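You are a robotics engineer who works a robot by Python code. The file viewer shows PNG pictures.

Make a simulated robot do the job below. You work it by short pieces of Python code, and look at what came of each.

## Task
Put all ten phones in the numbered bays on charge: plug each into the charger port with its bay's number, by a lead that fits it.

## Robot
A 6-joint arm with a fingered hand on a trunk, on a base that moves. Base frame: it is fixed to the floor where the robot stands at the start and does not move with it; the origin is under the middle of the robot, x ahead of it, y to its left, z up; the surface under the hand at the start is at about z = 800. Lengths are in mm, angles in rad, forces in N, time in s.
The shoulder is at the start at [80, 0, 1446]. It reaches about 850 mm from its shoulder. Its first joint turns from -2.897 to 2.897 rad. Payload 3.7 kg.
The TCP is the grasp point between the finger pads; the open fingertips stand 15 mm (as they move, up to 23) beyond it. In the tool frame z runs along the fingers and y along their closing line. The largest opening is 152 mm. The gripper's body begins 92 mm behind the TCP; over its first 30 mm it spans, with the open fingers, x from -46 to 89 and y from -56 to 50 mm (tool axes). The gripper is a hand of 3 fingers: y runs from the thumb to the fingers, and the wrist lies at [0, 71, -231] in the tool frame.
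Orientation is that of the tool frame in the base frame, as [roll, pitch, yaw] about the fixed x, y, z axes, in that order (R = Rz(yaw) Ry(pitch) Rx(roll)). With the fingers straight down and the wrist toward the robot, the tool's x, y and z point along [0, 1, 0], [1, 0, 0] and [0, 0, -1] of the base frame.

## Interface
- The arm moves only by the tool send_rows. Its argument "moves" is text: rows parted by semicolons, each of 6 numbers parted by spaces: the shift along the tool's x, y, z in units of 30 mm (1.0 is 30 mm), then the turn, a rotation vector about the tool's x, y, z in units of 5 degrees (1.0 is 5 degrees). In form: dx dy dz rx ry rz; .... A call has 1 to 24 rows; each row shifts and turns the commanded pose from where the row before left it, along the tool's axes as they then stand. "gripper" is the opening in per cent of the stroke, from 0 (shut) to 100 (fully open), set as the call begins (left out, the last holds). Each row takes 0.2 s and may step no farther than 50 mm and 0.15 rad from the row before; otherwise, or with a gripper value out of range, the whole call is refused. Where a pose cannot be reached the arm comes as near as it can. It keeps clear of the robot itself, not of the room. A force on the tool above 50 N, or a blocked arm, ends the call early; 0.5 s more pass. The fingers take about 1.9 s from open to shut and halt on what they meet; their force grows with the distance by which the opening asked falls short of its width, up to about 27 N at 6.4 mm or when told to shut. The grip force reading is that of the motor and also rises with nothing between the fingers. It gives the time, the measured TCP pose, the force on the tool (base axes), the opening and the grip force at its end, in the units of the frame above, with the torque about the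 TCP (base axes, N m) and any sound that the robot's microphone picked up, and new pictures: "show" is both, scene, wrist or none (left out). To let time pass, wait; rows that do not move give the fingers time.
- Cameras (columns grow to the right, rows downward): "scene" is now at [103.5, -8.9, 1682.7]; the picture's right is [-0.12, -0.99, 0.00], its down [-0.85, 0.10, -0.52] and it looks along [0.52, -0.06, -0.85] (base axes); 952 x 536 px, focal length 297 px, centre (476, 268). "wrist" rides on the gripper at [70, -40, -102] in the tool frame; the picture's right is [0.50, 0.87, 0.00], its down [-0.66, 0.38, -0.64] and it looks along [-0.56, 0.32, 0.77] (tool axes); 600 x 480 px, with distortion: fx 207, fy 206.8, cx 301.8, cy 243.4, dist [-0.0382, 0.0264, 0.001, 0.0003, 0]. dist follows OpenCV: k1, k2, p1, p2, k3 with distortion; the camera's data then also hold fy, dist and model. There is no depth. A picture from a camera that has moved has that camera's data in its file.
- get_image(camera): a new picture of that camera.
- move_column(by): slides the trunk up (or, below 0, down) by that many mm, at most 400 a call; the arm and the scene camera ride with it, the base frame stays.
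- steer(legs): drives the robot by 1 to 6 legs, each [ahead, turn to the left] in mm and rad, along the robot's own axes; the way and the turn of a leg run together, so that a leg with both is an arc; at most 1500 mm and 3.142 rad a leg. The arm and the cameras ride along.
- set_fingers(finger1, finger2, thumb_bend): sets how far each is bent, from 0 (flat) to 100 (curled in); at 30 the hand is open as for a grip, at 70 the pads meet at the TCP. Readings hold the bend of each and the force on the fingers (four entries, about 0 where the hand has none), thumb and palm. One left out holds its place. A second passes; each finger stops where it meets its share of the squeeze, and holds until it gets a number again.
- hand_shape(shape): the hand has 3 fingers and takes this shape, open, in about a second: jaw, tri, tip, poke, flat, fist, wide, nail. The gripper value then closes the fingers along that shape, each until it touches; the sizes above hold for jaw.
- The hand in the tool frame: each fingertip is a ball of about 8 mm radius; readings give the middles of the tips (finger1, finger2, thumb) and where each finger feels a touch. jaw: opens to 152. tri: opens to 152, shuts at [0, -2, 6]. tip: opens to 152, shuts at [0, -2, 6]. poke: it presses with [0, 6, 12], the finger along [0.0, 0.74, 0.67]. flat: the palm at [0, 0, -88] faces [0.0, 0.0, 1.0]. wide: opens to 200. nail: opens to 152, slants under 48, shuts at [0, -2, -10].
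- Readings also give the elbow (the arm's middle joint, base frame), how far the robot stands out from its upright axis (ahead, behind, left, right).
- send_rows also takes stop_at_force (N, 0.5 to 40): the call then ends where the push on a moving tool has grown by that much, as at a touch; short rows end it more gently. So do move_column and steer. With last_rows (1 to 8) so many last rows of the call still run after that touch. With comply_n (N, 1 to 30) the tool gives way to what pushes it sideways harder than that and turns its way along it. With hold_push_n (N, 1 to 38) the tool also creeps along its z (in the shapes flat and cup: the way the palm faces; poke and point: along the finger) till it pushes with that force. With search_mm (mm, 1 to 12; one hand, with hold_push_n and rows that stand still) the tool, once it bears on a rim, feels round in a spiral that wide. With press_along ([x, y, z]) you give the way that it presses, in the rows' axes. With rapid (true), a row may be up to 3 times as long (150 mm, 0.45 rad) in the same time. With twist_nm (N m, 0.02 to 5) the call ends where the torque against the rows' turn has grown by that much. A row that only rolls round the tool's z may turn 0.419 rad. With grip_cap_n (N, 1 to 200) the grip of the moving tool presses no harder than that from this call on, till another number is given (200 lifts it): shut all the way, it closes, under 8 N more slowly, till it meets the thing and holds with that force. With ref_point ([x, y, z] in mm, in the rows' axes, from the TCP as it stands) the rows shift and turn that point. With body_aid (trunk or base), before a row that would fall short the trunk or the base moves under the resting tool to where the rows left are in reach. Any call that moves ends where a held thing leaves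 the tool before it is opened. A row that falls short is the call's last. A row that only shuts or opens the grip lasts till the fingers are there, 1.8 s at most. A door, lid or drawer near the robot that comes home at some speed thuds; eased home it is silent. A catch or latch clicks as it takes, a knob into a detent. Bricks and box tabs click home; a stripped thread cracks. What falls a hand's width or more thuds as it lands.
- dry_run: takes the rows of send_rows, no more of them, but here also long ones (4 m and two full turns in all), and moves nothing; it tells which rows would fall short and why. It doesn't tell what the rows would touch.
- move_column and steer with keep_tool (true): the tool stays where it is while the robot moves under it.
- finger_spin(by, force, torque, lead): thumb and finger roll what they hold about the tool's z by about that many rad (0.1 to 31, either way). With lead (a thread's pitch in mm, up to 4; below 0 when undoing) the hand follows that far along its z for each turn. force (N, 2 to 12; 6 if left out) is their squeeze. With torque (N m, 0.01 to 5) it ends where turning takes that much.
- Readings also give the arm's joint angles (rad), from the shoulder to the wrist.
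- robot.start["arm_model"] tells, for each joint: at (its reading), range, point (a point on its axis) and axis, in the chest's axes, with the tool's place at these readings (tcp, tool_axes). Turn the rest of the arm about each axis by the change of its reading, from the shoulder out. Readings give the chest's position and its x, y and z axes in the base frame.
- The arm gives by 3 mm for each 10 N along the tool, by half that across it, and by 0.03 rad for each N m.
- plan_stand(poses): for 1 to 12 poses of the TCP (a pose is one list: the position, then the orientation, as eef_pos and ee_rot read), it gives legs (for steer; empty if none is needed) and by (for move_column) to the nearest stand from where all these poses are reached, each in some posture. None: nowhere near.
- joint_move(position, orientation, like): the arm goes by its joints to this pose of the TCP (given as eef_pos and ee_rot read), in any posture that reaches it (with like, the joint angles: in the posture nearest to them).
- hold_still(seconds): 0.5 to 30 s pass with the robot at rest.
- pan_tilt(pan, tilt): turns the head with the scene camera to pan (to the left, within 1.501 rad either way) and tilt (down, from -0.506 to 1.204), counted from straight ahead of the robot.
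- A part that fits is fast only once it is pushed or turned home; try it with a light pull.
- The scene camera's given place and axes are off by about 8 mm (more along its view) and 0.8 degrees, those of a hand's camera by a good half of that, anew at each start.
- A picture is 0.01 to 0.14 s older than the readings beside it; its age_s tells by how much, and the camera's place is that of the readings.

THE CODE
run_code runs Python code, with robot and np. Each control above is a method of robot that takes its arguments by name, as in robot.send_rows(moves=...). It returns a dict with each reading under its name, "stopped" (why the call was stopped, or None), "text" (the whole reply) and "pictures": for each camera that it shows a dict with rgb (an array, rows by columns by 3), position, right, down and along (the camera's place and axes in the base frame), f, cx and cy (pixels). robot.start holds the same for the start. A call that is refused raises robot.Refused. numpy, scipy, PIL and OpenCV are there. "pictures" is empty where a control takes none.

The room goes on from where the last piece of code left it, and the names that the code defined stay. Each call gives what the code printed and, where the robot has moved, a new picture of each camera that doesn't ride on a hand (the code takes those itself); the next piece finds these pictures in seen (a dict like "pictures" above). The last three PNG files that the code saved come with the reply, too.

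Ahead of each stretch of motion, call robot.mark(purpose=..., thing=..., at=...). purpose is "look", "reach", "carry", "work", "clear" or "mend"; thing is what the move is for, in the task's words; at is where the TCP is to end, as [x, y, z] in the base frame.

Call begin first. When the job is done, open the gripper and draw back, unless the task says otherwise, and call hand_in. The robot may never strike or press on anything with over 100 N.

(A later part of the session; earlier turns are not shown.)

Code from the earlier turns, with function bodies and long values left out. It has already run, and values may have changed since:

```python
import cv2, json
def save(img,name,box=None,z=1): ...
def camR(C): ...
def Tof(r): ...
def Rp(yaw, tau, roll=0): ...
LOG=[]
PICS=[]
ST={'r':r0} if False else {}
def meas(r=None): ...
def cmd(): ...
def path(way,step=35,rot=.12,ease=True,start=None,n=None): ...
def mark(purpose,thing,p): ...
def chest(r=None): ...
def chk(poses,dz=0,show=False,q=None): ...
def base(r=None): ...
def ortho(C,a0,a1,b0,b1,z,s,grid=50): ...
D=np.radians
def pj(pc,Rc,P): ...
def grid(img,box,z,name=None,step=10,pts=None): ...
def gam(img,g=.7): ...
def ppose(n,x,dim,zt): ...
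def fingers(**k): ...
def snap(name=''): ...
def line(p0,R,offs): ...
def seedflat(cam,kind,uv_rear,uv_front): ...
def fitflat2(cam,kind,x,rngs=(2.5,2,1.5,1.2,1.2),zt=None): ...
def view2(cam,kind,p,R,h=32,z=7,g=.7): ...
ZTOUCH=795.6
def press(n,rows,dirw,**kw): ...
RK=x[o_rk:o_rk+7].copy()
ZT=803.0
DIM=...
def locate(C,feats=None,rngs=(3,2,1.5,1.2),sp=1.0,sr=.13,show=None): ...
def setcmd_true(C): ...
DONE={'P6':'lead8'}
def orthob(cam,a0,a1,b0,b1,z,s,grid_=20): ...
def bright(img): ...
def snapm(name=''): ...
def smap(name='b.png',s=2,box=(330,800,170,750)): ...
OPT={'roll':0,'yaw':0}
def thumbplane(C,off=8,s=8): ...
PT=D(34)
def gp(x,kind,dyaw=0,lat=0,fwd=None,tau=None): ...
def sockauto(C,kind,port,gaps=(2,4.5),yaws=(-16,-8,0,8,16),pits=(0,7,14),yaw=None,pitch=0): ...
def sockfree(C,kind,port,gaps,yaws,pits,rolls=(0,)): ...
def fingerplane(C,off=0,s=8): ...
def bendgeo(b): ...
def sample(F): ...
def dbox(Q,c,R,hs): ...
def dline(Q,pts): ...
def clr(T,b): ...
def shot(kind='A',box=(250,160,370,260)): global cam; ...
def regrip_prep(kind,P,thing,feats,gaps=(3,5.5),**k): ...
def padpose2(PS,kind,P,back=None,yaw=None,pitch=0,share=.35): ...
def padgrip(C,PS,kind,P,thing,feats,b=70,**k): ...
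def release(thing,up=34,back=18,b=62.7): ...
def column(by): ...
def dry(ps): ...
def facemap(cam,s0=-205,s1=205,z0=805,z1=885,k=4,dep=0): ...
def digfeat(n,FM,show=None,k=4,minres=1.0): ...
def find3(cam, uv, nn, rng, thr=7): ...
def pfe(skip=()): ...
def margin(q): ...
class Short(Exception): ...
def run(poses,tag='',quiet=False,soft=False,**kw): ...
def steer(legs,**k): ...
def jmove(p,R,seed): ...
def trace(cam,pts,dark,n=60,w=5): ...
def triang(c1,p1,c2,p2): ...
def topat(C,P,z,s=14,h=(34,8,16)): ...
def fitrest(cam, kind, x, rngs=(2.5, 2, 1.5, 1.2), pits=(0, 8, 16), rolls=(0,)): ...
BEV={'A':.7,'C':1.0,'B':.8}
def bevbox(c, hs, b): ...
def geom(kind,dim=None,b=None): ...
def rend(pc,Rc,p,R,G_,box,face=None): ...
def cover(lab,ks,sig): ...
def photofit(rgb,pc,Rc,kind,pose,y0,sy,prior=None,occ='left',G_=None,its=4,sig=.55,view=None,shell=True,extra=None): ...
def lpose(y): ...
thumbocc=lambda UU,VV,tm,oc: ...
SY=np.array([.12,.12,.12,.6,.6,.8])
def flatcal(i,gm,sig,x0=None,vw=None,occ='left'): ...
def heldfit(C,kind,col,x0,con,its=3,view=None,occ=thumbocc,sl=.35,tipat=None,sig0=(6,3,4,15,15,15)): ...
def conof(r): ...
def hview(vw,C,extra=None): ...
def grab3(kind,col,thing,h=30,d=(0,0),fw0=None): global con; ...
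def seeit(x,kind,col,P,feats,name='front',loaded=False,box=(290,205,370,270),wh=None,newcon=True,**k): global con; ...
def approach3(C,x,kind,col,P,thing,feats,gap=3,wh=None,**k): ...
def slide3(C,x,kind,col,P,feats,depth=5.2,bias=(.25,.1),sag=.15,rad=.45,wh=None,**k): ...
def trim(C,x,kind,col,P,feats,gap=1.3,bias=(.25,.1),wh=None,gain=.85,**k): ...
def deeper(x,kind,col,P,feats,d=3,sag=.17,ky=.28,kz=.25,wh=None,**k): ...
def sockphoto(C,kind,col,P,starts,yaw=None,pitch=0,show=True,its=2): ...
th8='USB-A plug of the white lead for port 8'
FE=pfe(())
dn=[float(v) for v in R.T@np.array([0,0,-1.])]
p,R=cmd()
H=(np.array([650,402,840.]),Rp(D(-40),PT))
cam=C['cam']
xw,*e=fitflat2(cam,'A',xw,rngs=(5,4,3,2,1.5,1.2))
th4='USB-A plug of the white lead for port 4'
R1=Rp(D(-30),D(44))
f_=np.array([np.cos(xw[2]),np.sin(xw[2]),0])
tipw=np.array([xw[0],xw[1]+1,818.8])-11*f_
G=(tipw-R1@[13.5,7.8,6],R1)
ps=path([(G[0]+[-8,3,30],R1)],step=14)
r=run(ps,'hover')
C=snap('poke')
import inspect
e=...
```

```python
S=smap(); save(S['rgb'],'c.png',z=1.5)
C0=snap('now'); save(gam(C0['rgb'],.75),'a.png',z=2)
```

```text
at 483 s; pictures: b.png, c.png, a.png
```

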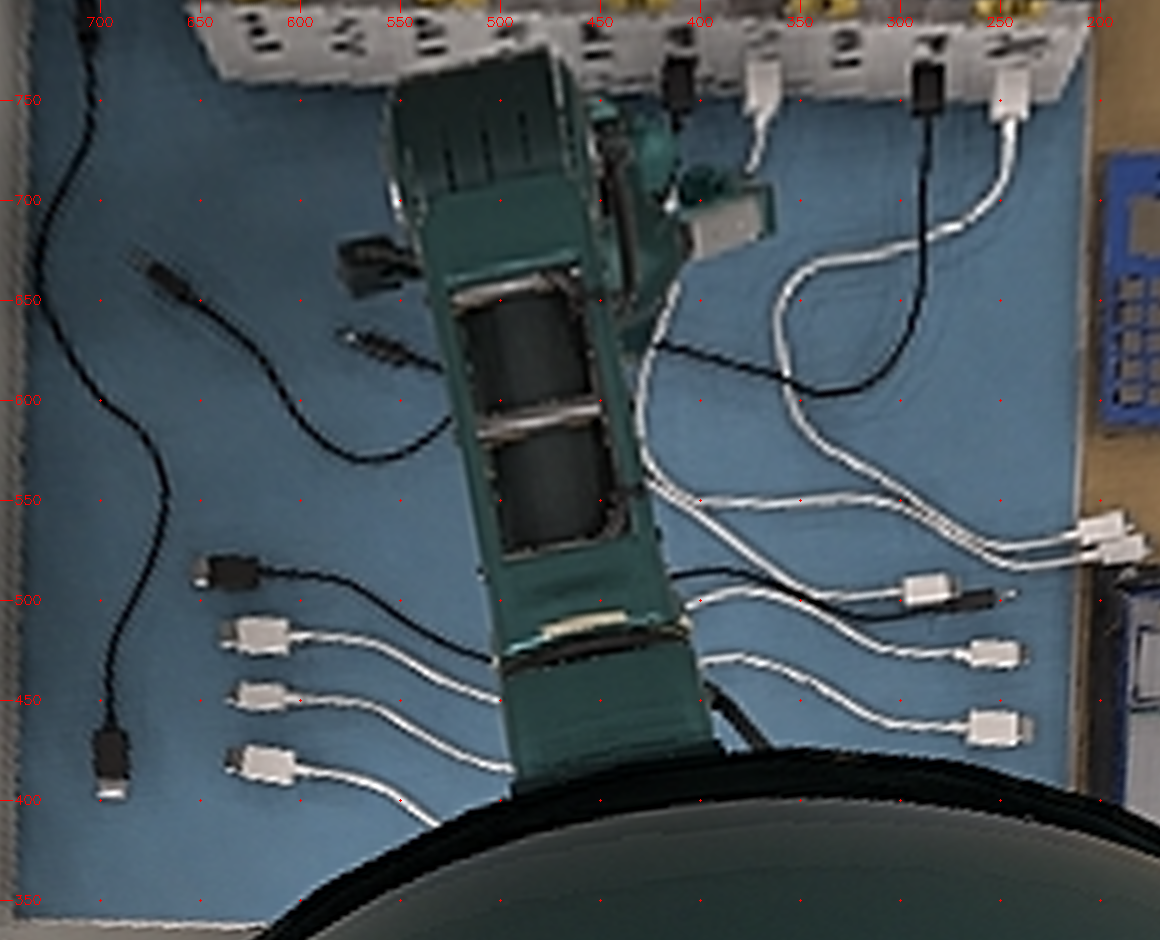

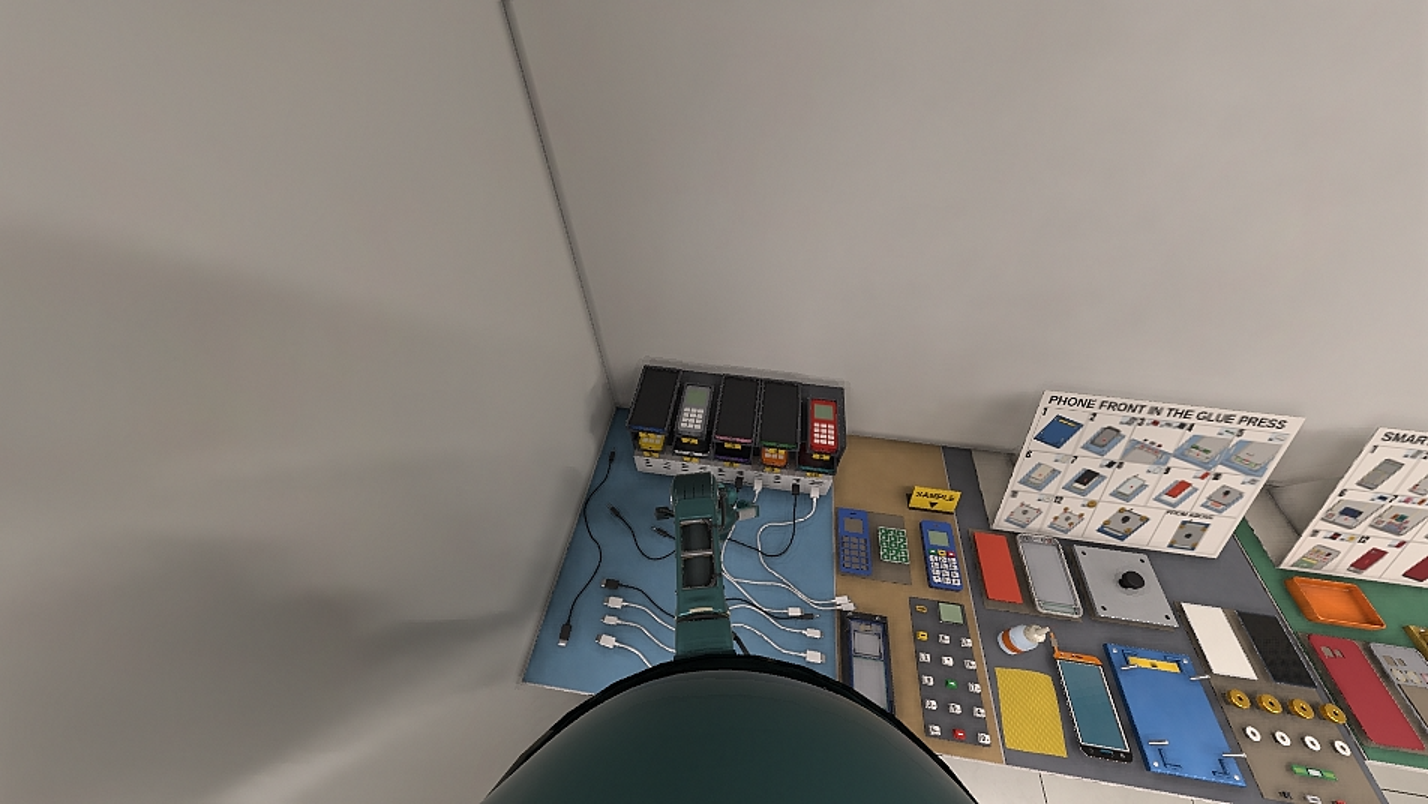

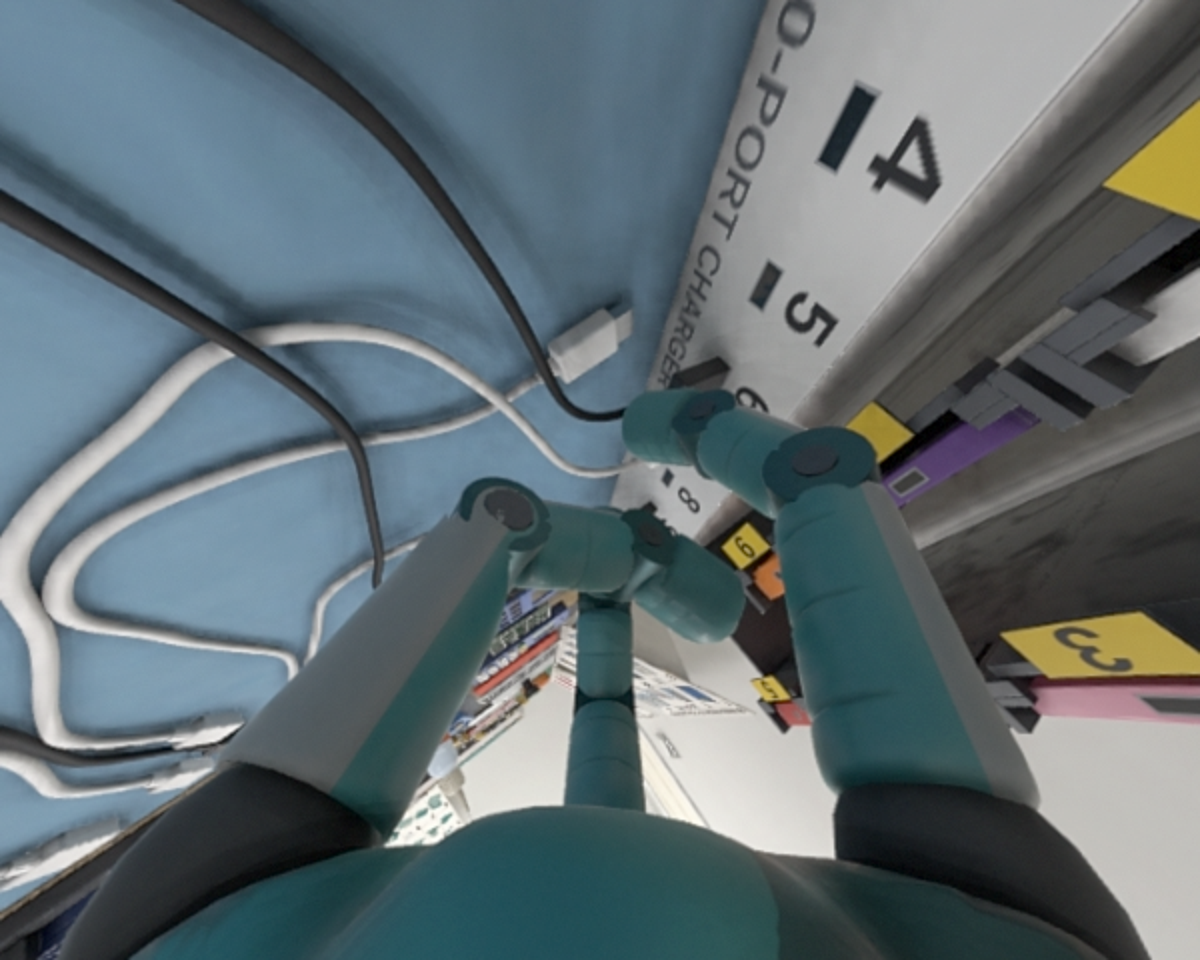

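```python
setcmd_true(C); print(cmd()[0], G[0])
mark('mend',th4,G[0])
ps=path([(G[0]+[0,0,10],G[1]),(G[0]+[0,0,3],G[1])],step=10)
print(chk(ps+[(G[0]+[-4,70,-3],G[1])])[:2])
run(ps,'near')
C=snap('near'); locate(C,FE); print(C['T'][0]+C['T'][1]@np.array(ST['r']['fingertips'][0]),tipw)
save(gam(C['rgb'],.75),'a.png',z=2)
```

```text
[681.01 416.55 846.31] [688.47 413.59 817.7 ]
(np.float64(0.555), np.float64(0.0))
near t 484.8 stop None p [686.89 413.85 820.7 ] err [-1.58  0.26  0.  ] rerr [-0.08 -0.26 -0.14] F [ 0.18 -0.26 -0.4 ] ff [0.0, 0.0, 0.0, 0.1, 0.0, 0.0] zc 1442.9
locate [-0.22 -1.02  0.83  0.1  -0.03  0.03] sd [0.17 0.08 0.1 ] rms 0.31 [('P4', 24), ('P5', 24), ('P8', 24), ('D4', 37), ('D5', 47), ('D7', 16), ('D8', 54)]
[701.45 419.11 823.02] [703.69 420.39 818.8 ]
at 485 s; pictures: scene, a.png
```

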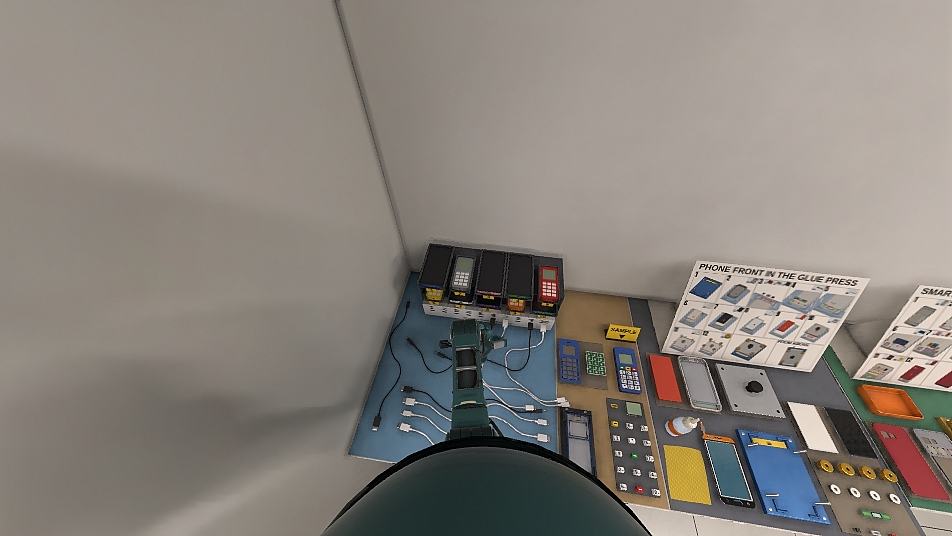

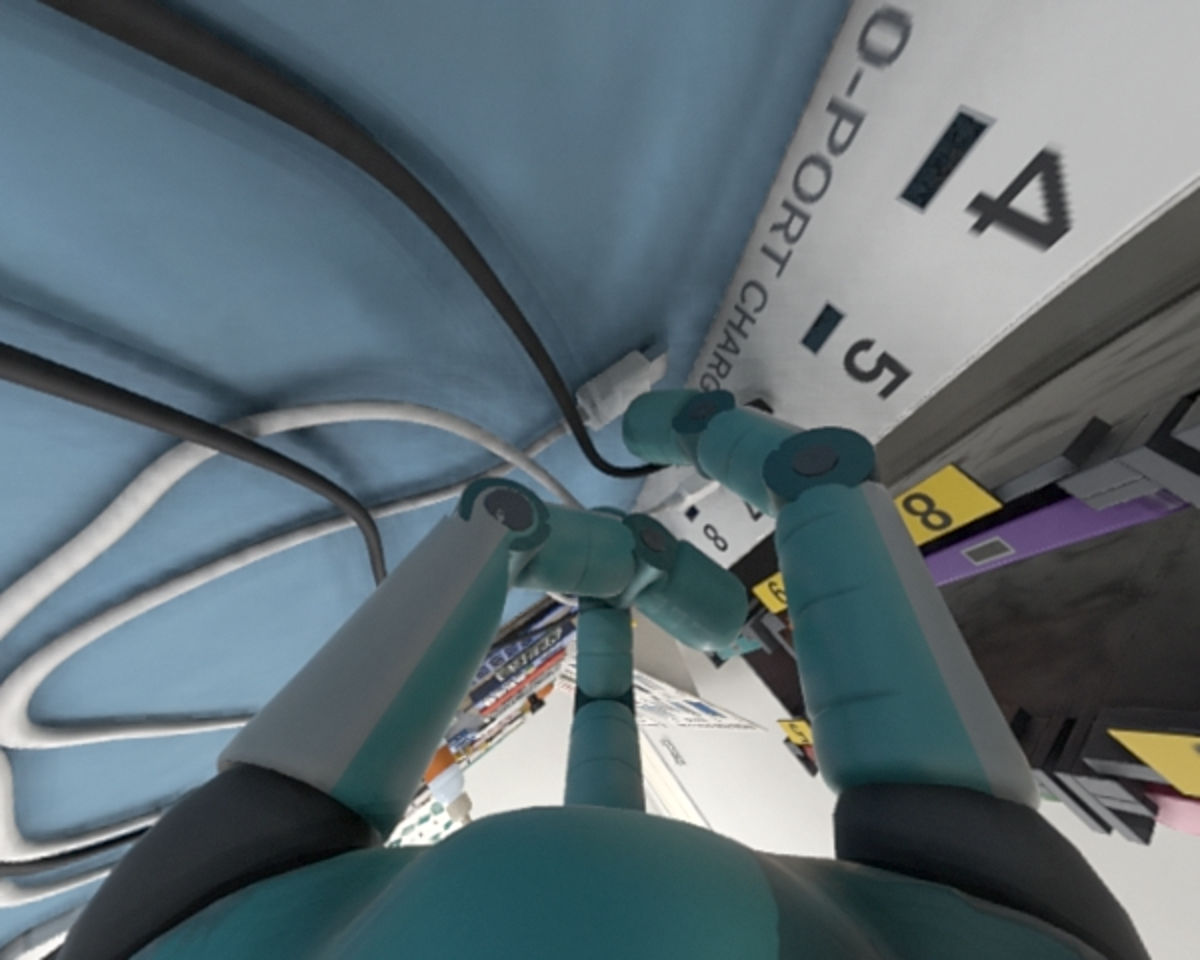

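```python
setcmd_true(C); R=cmd()[1]; tip=np.array(ST['r']['fingertips'][0]); g=tipw-R@tip
r=run(line(g,R,[(0,0,d) for d in (2.5,1,0,-1,-2,-3,-4)]),'touch',stop_at_force=2)
print(r.get('touch'))
r=press(3.5,5,(0,0,-1)); ST['cmd']=(Tof(r)[0],ST['cmd'][1])
C=snapm('pressed'); locate(C,FE); print(C['T'][0]+C['T'][1]@np.array(ST['r']['fingertips'][0]),tipw,r.get('touch'))
save(gam(C['rgb'],.75),'a.png',z=2)
```

```text
{'stopped in row 5': "the force on the tool changed by as much as was asked; the commanded pose now lies on the row's line, as far along as the tool got"}
touch t 486.3 stop stopped in row 5: the force on the tool changed by as much as was asked; the commanded pose now lies on the row's line, as far along as the tool got p [689.5  415.75 816.1 ] err [0. 0. 0.] rerr [0. 0. 0.] F [-0.57  0.57  0.3 ] ff [0.6, 0.0, 0.1, 0.1, 0.0, 0.1] zc 1442.9
[[15.7, 3.6, 16.5], None, None]
press None {} p [689.68 415.99 816.6 ] F [-2.6   0.24  7.  ] [7.0, 0.0]
locate [ 0.05 -0.42  0.79  0.09 -0.02  0.01] sd [0.17 0.09 0.1 ] rms 0.37 [('P4', 24), ('P5', 24), ('P8', 23), ('D4', 37), ('D5', 47), ('D7', 30), ('D8', 54)]
[704.62 421.44 818.13] [703.69 420.39 818.8 ] [[14.1, 2.7, 17.1], None, None]
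at 488 s; pictures: scene, a.png
```

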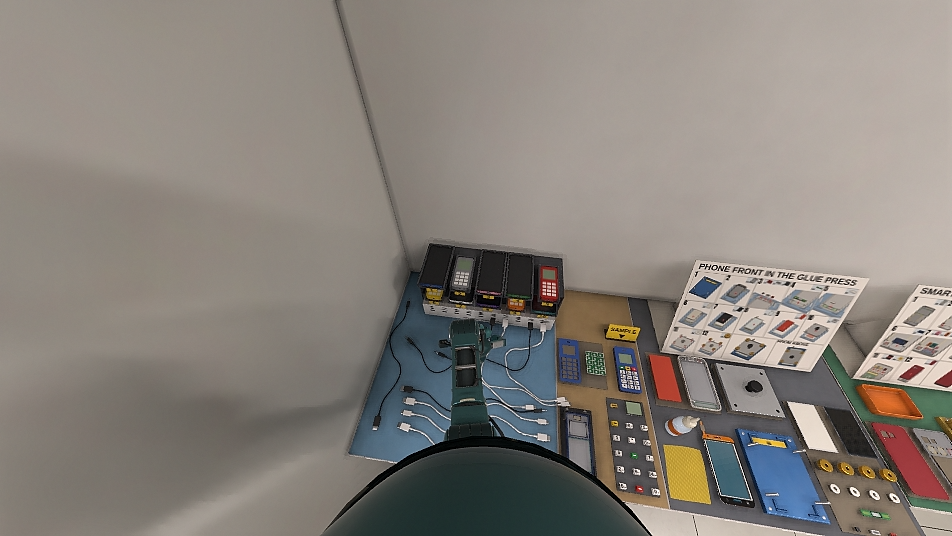

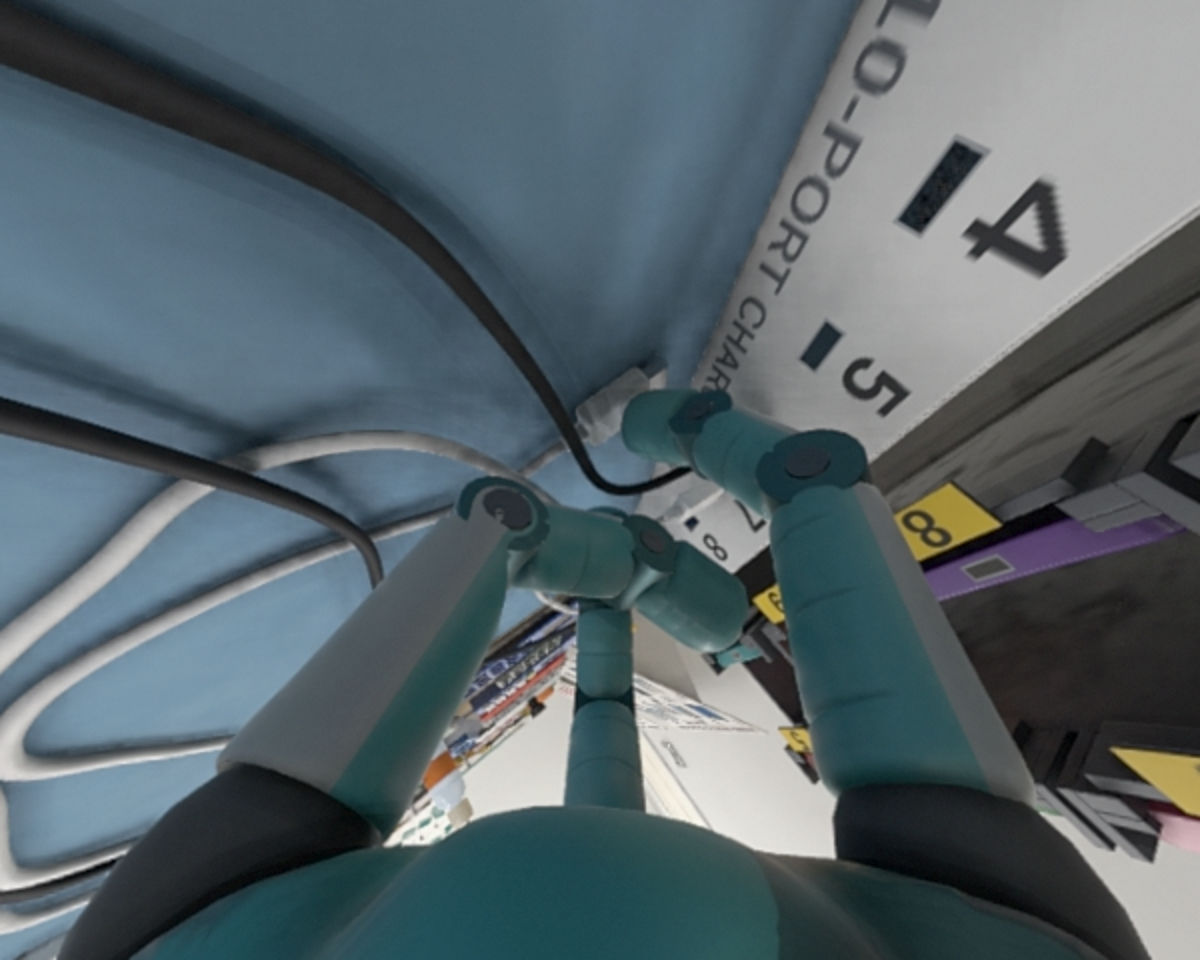

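```python
p,R=cmd(); tgt=p+[-4,66,0]; mark('mend',th4,tgt)
ps=path([(tgt,R)],step=9)
r=run(ps,'drag',hold_push_n=3,press_along=[float(v) for v in R.T@np.array([0,0,-1.])],soft=True); print(r.get('touch'))
C=snapm('dragged'); locate(C,FE); print(C['T'][0]+C['T'][1]@np.array(ST['r']['fingertips'][0]))
save(gam(C['rgb'],.75),'a.png',z=2)
```

```text
drag t 490.1 stop None p [687.15 481.4  808.5 ] err [ 1.47 -0.6  -8.1 ] rerr [ 0.02 -0.08 -0.  ] F [-0.43 -0.55  2.2 ] ff [2.0, 0.0, 0.1, 0.0, 0.0, 0.0] zc 1443.0
[[13.5, 2.8, 14.8], None, None]
locate [-0.77 -0.68 -0.04 -0.02 -0.01  0.13] sd [0.21 0.1  0.11] rms 0.28 [('P2', 24), ('P3', 24), ('P4', 15), ('D3', 37), ('D6', 51), ('D10', 11)]
[700.87 486.92 810.07]
at 490 s; pictures: scene, a.png
```

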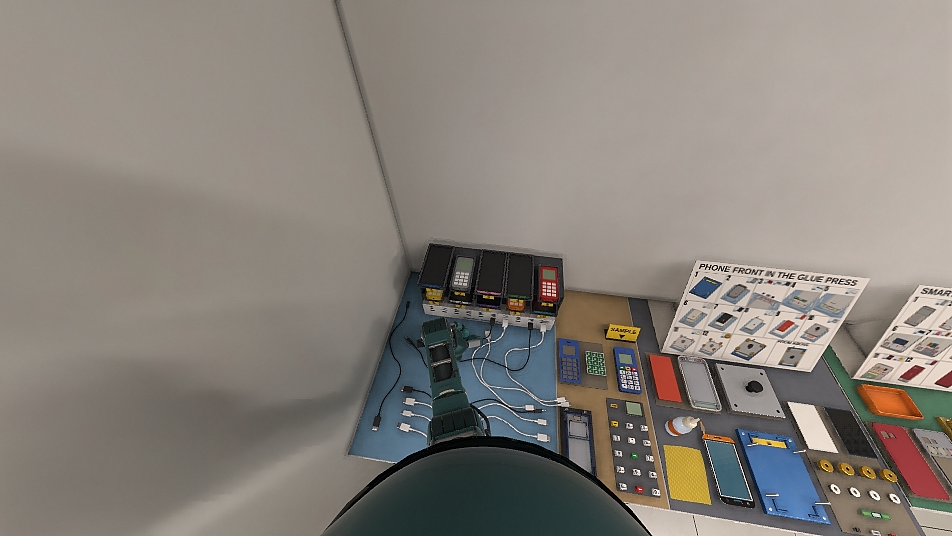

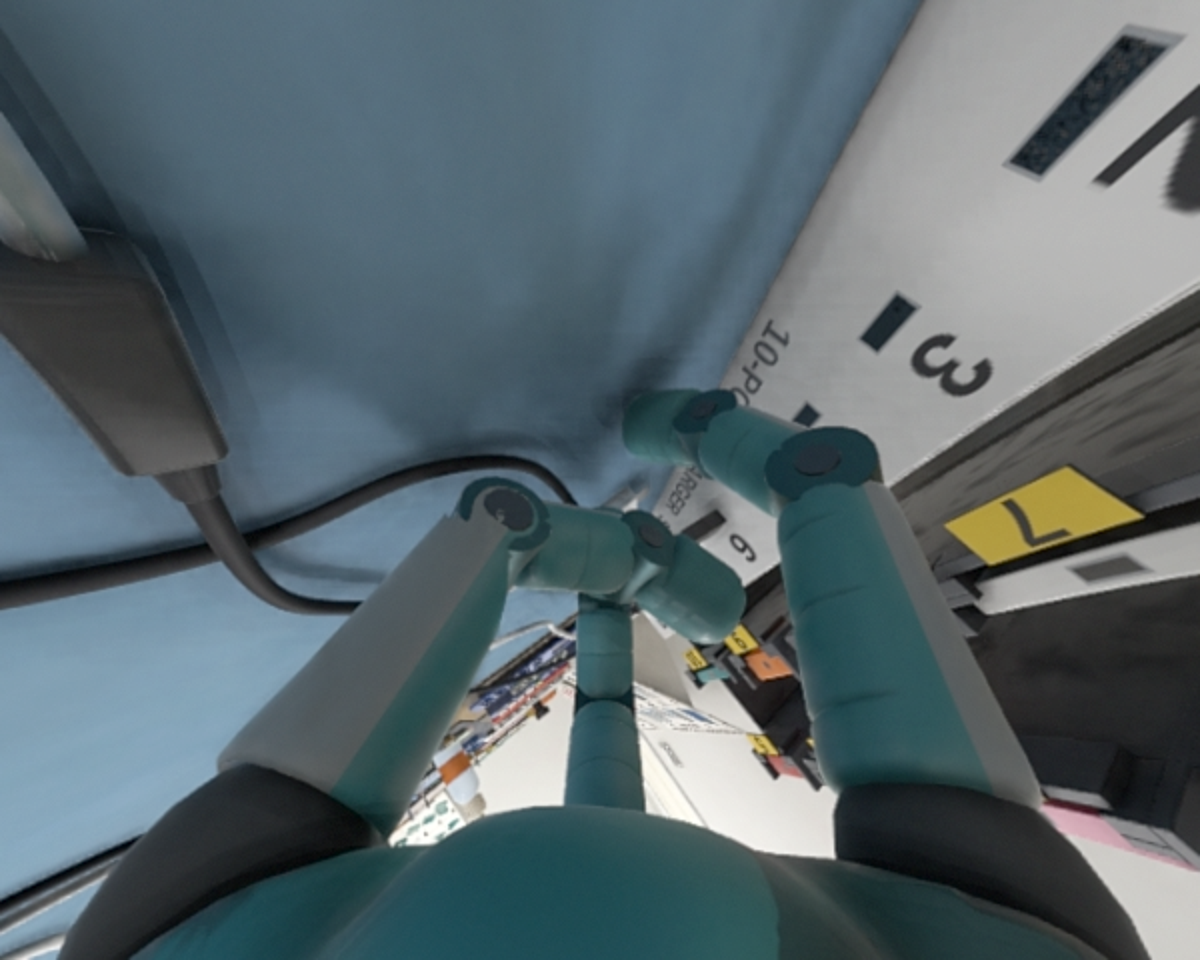

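```python
S=robot.get_image(camera='scene')['pictures']['scene']; save(ortho(S,600,790,280,560,ZT+3,4),'b.png')
save(grid(bright(C['rgb']),(270,215,380,295),9),'a.png')
```

```text
at 490 s; pictures: b.png, a.png
```

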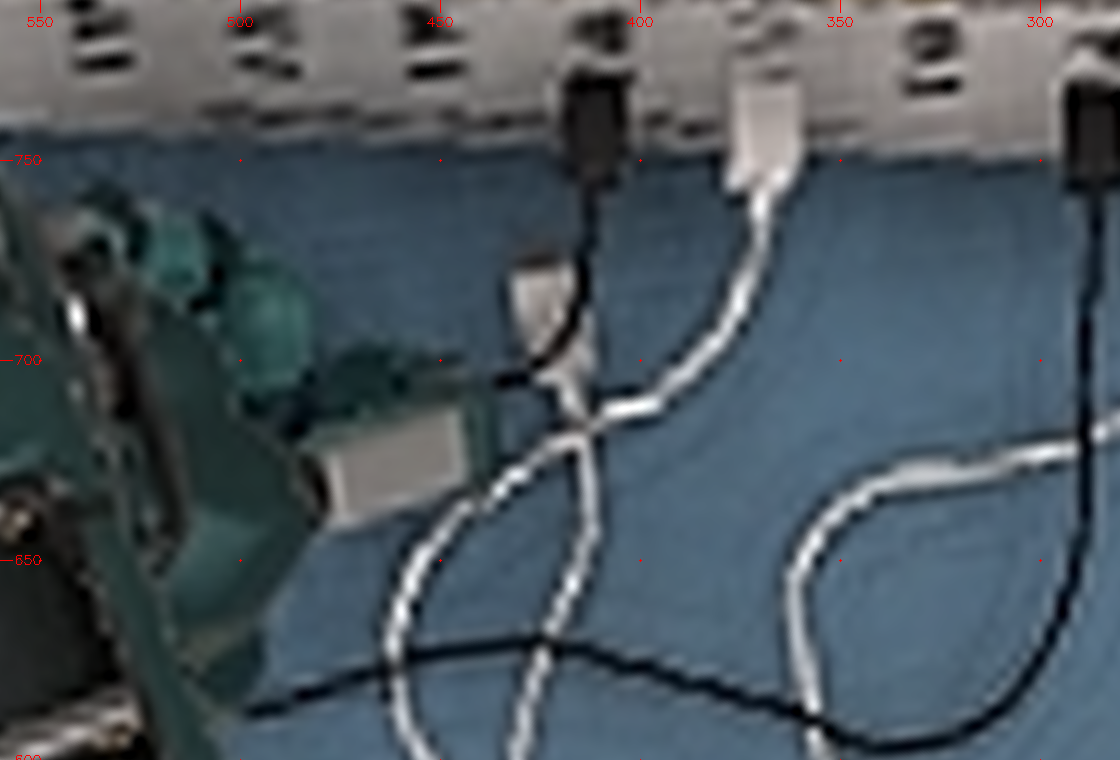

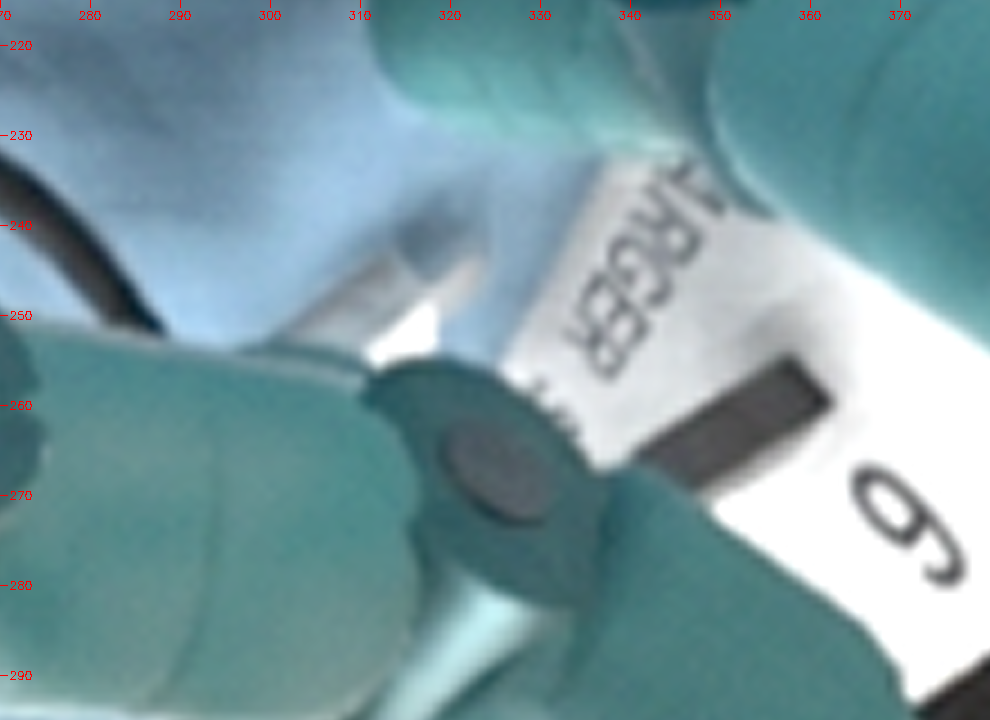

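```python
seen_=set()
for r in LOG[::-1]:
    k=(r.get('shape'),tuple(np.round(r['bend']).astype(int)))
    if k not in seen_ and len(seen_)<22: seen_.add(k); print(r['t'],k,r['fingertips'],r['gripper_width'])
print(xw,gp(xw,'A'))
C1=[c for c in PICS if c['name']=='near'][-1]; C2=[c for c in PICS if c['name']=='now'][-1]
if 'cam' not in C2: locate(C2,FE)
p1=trace(C1['cam'],np.array([[650,470],[610,465],[585,440],[562,385],[520,300],[460,220],[380,140]])/2,True,w=3)
p2=trace(C2['cam'],np.array([[622,414],[590,415],[560,392],[535,350],[495,275],[440,190],[370,115],[250,30]])/2,True,w=3)
print(triang(C1['cam'],p1[::4],C2['cam'],p2).round(1))
```

```text
490.1 ('fingers', (np.int64(67), np.int64(69), np.int64(100))) [[13.0, 7.5, 6.2], [-17.6, 10.2, -10.0], [0.1, 29.1, -39.9]] 37.1
487.8 ('fingers', (np.int64(66), np.int64(69), np.int64(100))) [[12.9, 7.4, 7.0], [-17.9, 9.2, -9.9], [0.3, 28.7, -41.5]] 40.0
486.3 ('fingers', (np.int64(65), np.int64(69), np.int64(100))) [[14.5, 8.1, 7.3], [-17.9, 9.2, -9.9], [0.6, 29.6, -39.6]] 38.3
482.0 ('fingers', (np.int64(72), np.int64(69), np.int64(100))) [[6.7, 3.2, -1.1], [-17.9, 9.2, -9.9], [-0.8, 28.9, -41.6]] 33.8
480.7 ('fingers', (np.int64(69), np.int64(69), np.int64(94))) [[19.0, 11.6, -10.3], [-17.9, 9.2, -9.9], [0.9, 24.3, -35.2]] 19.5
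479.6 ('nail', (np.int64(69), np.int64(69), np.int64(55))) [[19.0, 11.6, -10.3], [-17.9, 9.2, -9.9], [0.4, -21.1, -10.5]] 25.0
477.0 ('fingers', (np.int64(70), np.int64(66), np.int64(100))) [[18.1, 10.2, -10.0], [-14.1, 8.5, 6.6], [0.1, 28.8, -40.6]] 24.6
476.1 ('fingers', (np.int64(70), np.int64(64), np.int64(100))) [[18.1, 10.2, -10.0], [-15.9, 10.3, 7.2], [0.1, 28.8, -40.6]] 24.6
469.6 ('fingers', (np.int64(70), np.int64(67), np.int64(100))) [[18.1, 10.2, -10.0], [-13.0, 8.3, 5.8], [0.3, 28.7, -40.3]] 24.7
465.0 ('fingers', (np.int64(69), np.int64(66), np.int64(100))) [[18.1, 10.2, -10.0], [-14.3, 7.8, 6.1], [-0.8, 28.8, -40.6]] 24.7
464.4 ('fingers', (np.int64(69), np.int64(72), np.int64(94))) [[18.1, 10.2, -10.0], [-8.3, 4.9, -0.6], [-0.6, 25.2, -34.3]] 18.6
461.4 ('fingers', (np.int64(74), np.int64(74), np.int64(60))) [[9.1, 4.8, -10.0], [-8.8, 4.7, -9.9], [-0.1, -21.0, -1.0]] 14.3
460.3 ('fingers', (np.int64(74), np.int64(74), np.int64(59))) [[9.1, 4.8, -10.0], [-8.8, 4.7, -9.9], [0.5, -19.0, -3.6]] 12.2
453.4 ('nail', (np.int64(74), np.int64(74), np.int64(61))) [[9.1, 4.8, -10.0], [-8.8, 4.7, -9.9], [-0.7, -11.2, -9.6]] 5.1
451.1 ('fingers', (np.int64(62), np.int64(62), np.int64(99))) [[20.9, 11.9, 6.2], [-19.8, 12.7, 6.2], [0.2, 28.9, -40.3]] 38.5
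449.8 ('fingers', (np.int64(62), np.int64(62), np.int64(100))) [[20.9, 11.9, 6.2], [-19.8, 12.7, 6.2], [0.2, 28.9, -40.3]] 38.4
447.7 ('fingers', (np.int64(64), np.int64(64), np.int64(100))) [[13.5, 7.8, 10.9], [-14.9, 8.0, 11.0], [0.2, 28.9, -40.3]] 41.4
446.6 ('fingers', (np.int64(65), np.int64(64), np.int64(100))) [[12.4, 7.7, 9.9], [-12.7, 8.2, 9.9], [0.2, 28.9, -40.3]] 40.9
442.1 ('fingers', (np.int64(66), np.int64(65), np.int64(100))) [[17.2, 9.8, 2.5], [-17.1, 9.6, 2.7], [-0.5, 29.1, -38.8]] 33.4
440.8 ('nail', (np.int64(69), np.int64(68), np.int64(56))) [[18.9, 11.1, -10.8], [-19.4, 11.2, -10.6], [-0.5, -20.5, -10.0]] 27.0
439.2 ('fingers', (np.int64(72), np.int64(71), np.int64(100))) [[12.8, 8.0, -11.1], [-15.7, 8.9, -9.5], [0.5, 29.7, -39.6]] 24.0
433.2 ('fingers', (np.int64(71), np.int64(71), np.int64(100))) [[14.8, 8.7, -10.3], [-14.6, 8.7, -9.4], [0.5, 29.7, -39.6]] 24.6
[714.32 422.19   0.26] (array([696.14, 417.41, 795.6 ]), array([[-0.25,  0.8 ,  0.54],
       [ 0.97,  0.21,  0.14],
       [ 0.  ,  0.56, -0.83]]))
locate [ 0.69 -0.67  0.01  0.05 -0.03  0.11] sd [0.2  0.1  0.13] rms 0.33 [('P4', 24), ('P5', 24), ('P8', 24), ('D4', 37), ('D5', 47), ('D6', 37), ('D8', 54), ('D9', 21)]
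[[698.9 411.7 831.8   0.1   1.5]
 [687.1 416.3 829.2   0.1   2.2]
 [672.9 440.2 832.5   0.   20. ]
 [691.8 404.6 804.8   0.   28. ]
 [688.5 418.3 801.8   0.1  41.8]
 [661.  472.7 833.2   0.2  33. ]
 [671.8 456.1 812.5   1.   38.2]
 [676.8 450.  798.    1.5  34.8]
 [673.2 458.1 798.    1.6  25.8]
 [670.  464.8 798.    1.4  20. ]
 [667.  470.5 798.    1.2  15.5]
 [664.3 475.4 798.    0.9  10.8]
 [661.7 479.6 798.    0.5   8.2]
 [659.3 483.  798.    0.4   6.2]
 [657.  486.  798.    0.4   5.8]]
at 490 s; pictures: none, as the robot has not moved
```

```python
setcmd_true(C); R=R1; tip=np.array([12.8,7.7,5.7]); o=R@tip
W=[np.array(w)-o for w in [(700,478,821),(699.5,450,823),(699,420,823),(699,409.5,822)]]
mark('mend',th4,np.array([699,400,812])-o)
run(path([(w,R) for w in W],step=22),'over')
C=snap('over'); locate(C,FE); print(C['T'][0]+C['T'][1]@np.array(ST['r']['fingertips'][0]))
save(gam(C['rgb'],.75),'a.png',z=2)
```

```text
over t 491.7 stop None p [684.22 403.53 820.2 ] err [-0.16  0.37 -0.55] rerr [ 0.07  0.12 -0.02] F [ 0.1  0.3 -0.3] ff [0.0, 0.0, 0.1, 0.0, 0.0, 0.0] zc 1443.0
locate [ 0.14 -0.1   0.38  0.15 -0.02  0.07] sd [0.15 0.07 0.1 ] rms 0.28 [('P4', 24), ('P5', 24), ('P8', 24), ('D4', 37), ('D5', 47), ('D6', 20), ('D8', 54)]
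[699.99 410.57 821.91]
at 492 s; pictures: scene, a.png
```

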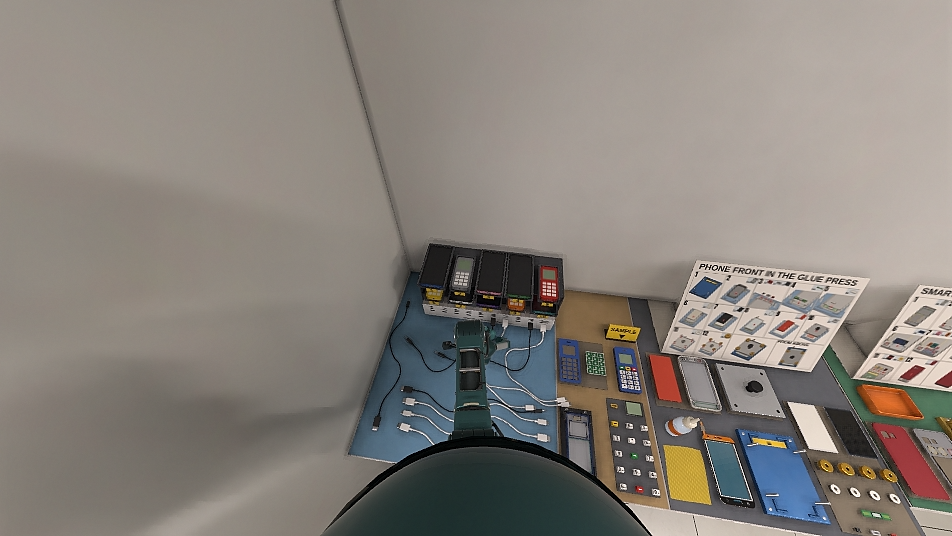

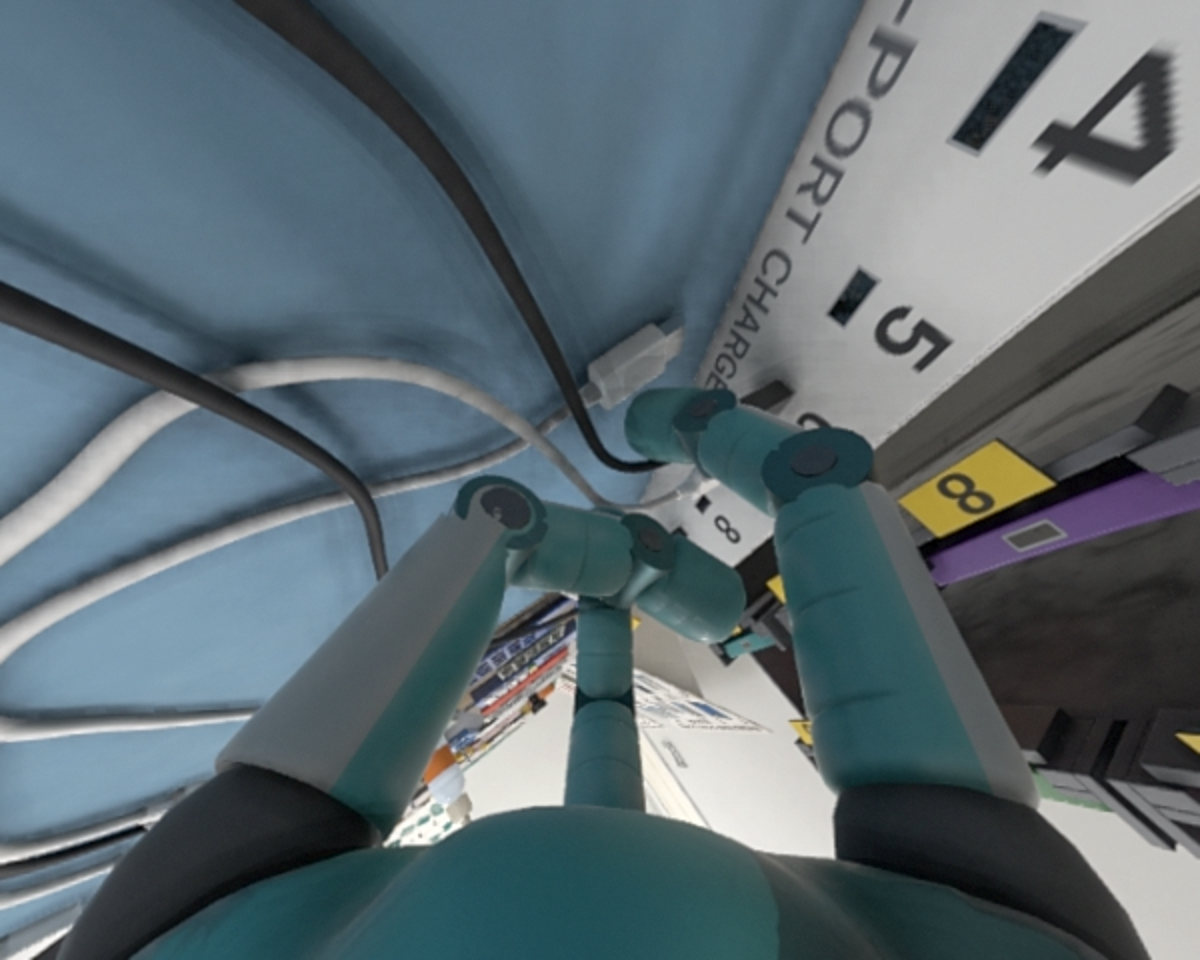

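```python
y,e,a_,b_=fitflat2(C['cam'],'A',xw); print(y[:2],np.degrees(y[2]),e,a_,b_)
f=np.array([np.cos(y[2]),np.sin(y[2]),0]); l=np.array([-f[1],f[0],0]); t0=np.r_[y[:2],811.8]-f*17-l*(7.85+11.3); print(t0)
setcmd_true(C); o=R1@np.array(ST['r']['fingertips'][0])
run(path([(t0+[0,2.5,6]-o,R1),(t0-o,R1)],step=6),'down')
mark('mend',th4,t0-o+[-3,62,0])
r=run(path([(t0-o+[-3,32,0],R1)],step=8),'push'); print(r.get('touch'))
C=snap('pushed'); locate(C,FE); print(C['T'][0]+C['T'][1]@np.array(ST['r']['fingertips'][0]))
save(gam(C['rgb'],.75),'a.png',z=2)
```

```text
[713.92 422.84] 13.528498526553552 1.06 154 165
[701.87 400.25 811.8 ]
down t 493.1 stop None p [684.84 393.7  810.1 ] err [-1.05  0.74 -0.75] rerr [-0.12  0.03  0.03] F [ 0.36 -0.03 -0.1 ] ff [0.1, 0.0, 0.1, 0.1, 0.1, 0.0] zc 1443.0
push t 494.7 stop None p [682.23 426.3  809.3 ] err [-0.66  1.34 -1.55] rerr [-0.12  0.03  0.03] F [-0.38  0.17  0.4 ] ff [0.0, 0.1, 0.0, 0.0, 0.0, 0.0] zc 1443.0
None
locate [ 0.16 -0.45 -0.14  0.11 -0.02  0.03] sd [0.2  0.11 0.1 ] rms 0.23 [('P4', 24), ('P5', 24), ('P8', 14), ('D4', 37), ('D5', 47), ('D7', 33), ('D8', 43)]
[697.63 431.92 810.91]
at 495 s; pictures: scene, a.png
```

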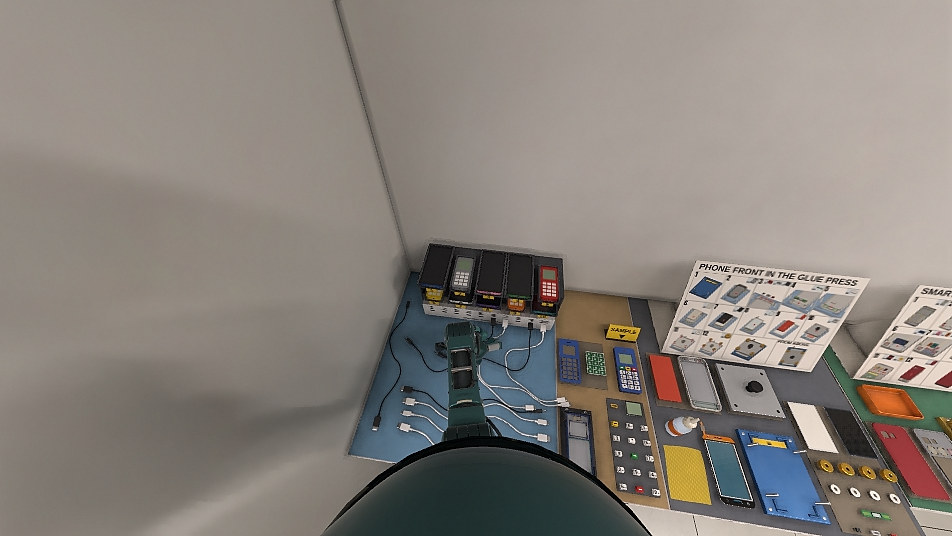

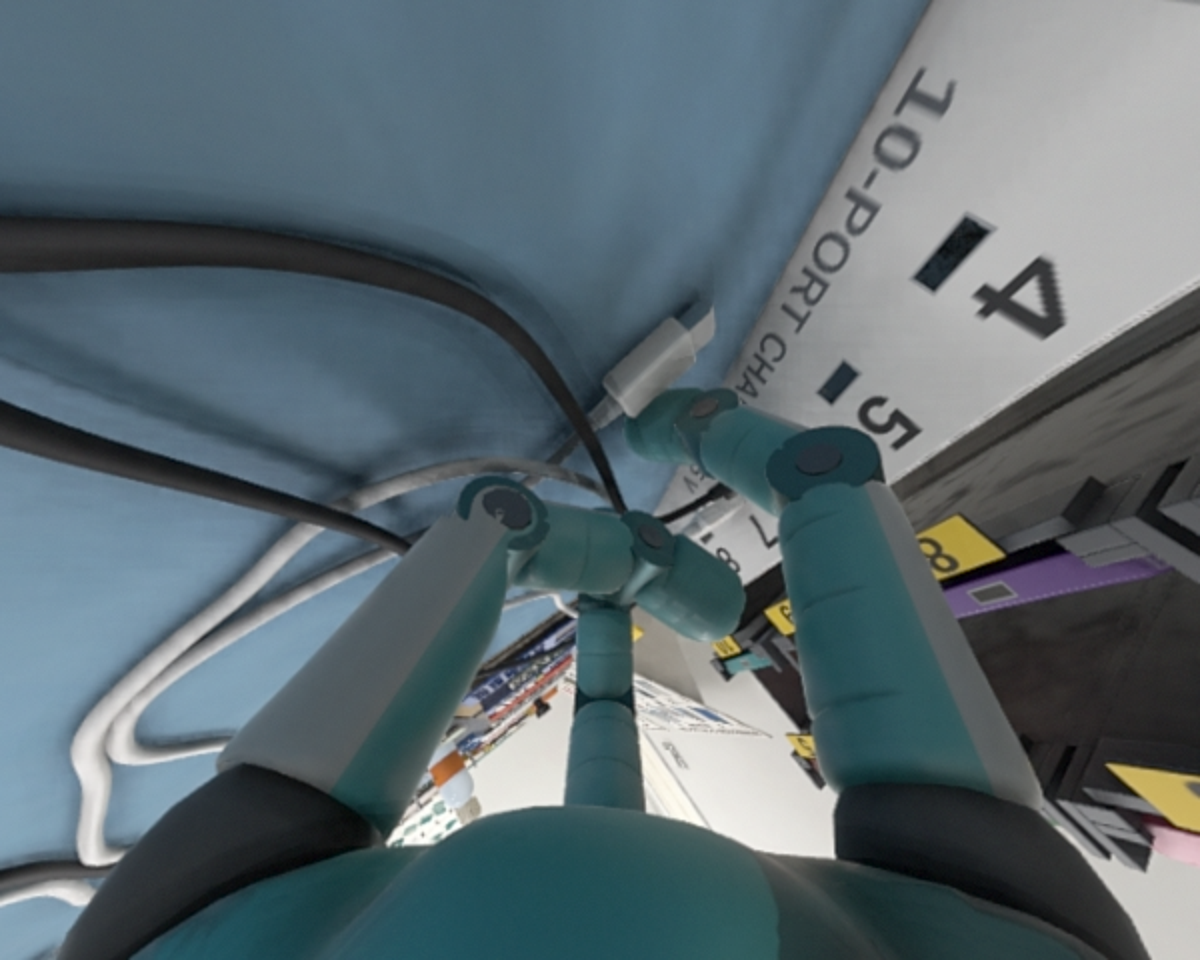

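```python
y=seedflat(C['cam'],'A',(622/2,400/2),(690/2,338/2)); y,e,a_,b_=fitflat2(C['cam'],'A',y); print(y[:2],np.degrees(y[2]),e,a_,b_)
p,R=cmd(); r=run(path([(p+[0,28,0.5],R1)],step=8),'push')
C=snap('pushed'); locate(C,FE); print(C['T'][0]+C['T'][1]@np.array(ST['r']['fingertips'][0]))
xw=y+[0,27,0]
best=min((fitflat2(C['cam'],'A',xw+[dx,dy,D(dd)]) for dx in(-3,0,3) for dy in (-2,2) for dd in (0,10)),key=lambda t:t[1]*t[3]/t[2]); print(best[0][:2],np.degrees(best[0][2]),best[1:]); xw=best[0]
save(np.hstack([view2(C['cam'],'A',*ppose(0,xw,DIM['A'],ZT),h=40,z=9),cv2.resize(gam(C['rgb'],.8),(900,720),interpolation=cv2.INTER_CUBIC)]),'a.png')
```

```text
[705.33 461.78] 30.281195863586692 0.7 114 162
push t 496.4 stop None p [683.97 452.76 810.1 ] err [ 1.08 -0.2  -1.25] rerr [-0.12  0.03  0.03] F [0.51 0.49 0.9 ] ff [0.1, 0.1, 0.0, 0.0, 0.0, 0.0] zc 1443.0
locate [ 0.37 -0.26 -0.12  0.02 -0.01  0.02] sd [0.21 0.12 0.11] rms 0.28 [('P3', 24), ('P4', 24), ('D3', 37), ('D4', 37), ('D6', 27), ('D7', 33)]
[698.76 459.4  811.52]
[700.99 489.57] 48.43738021456614 (0.98, 140, 155)
at 496 s; pictures: scene, a.png
```

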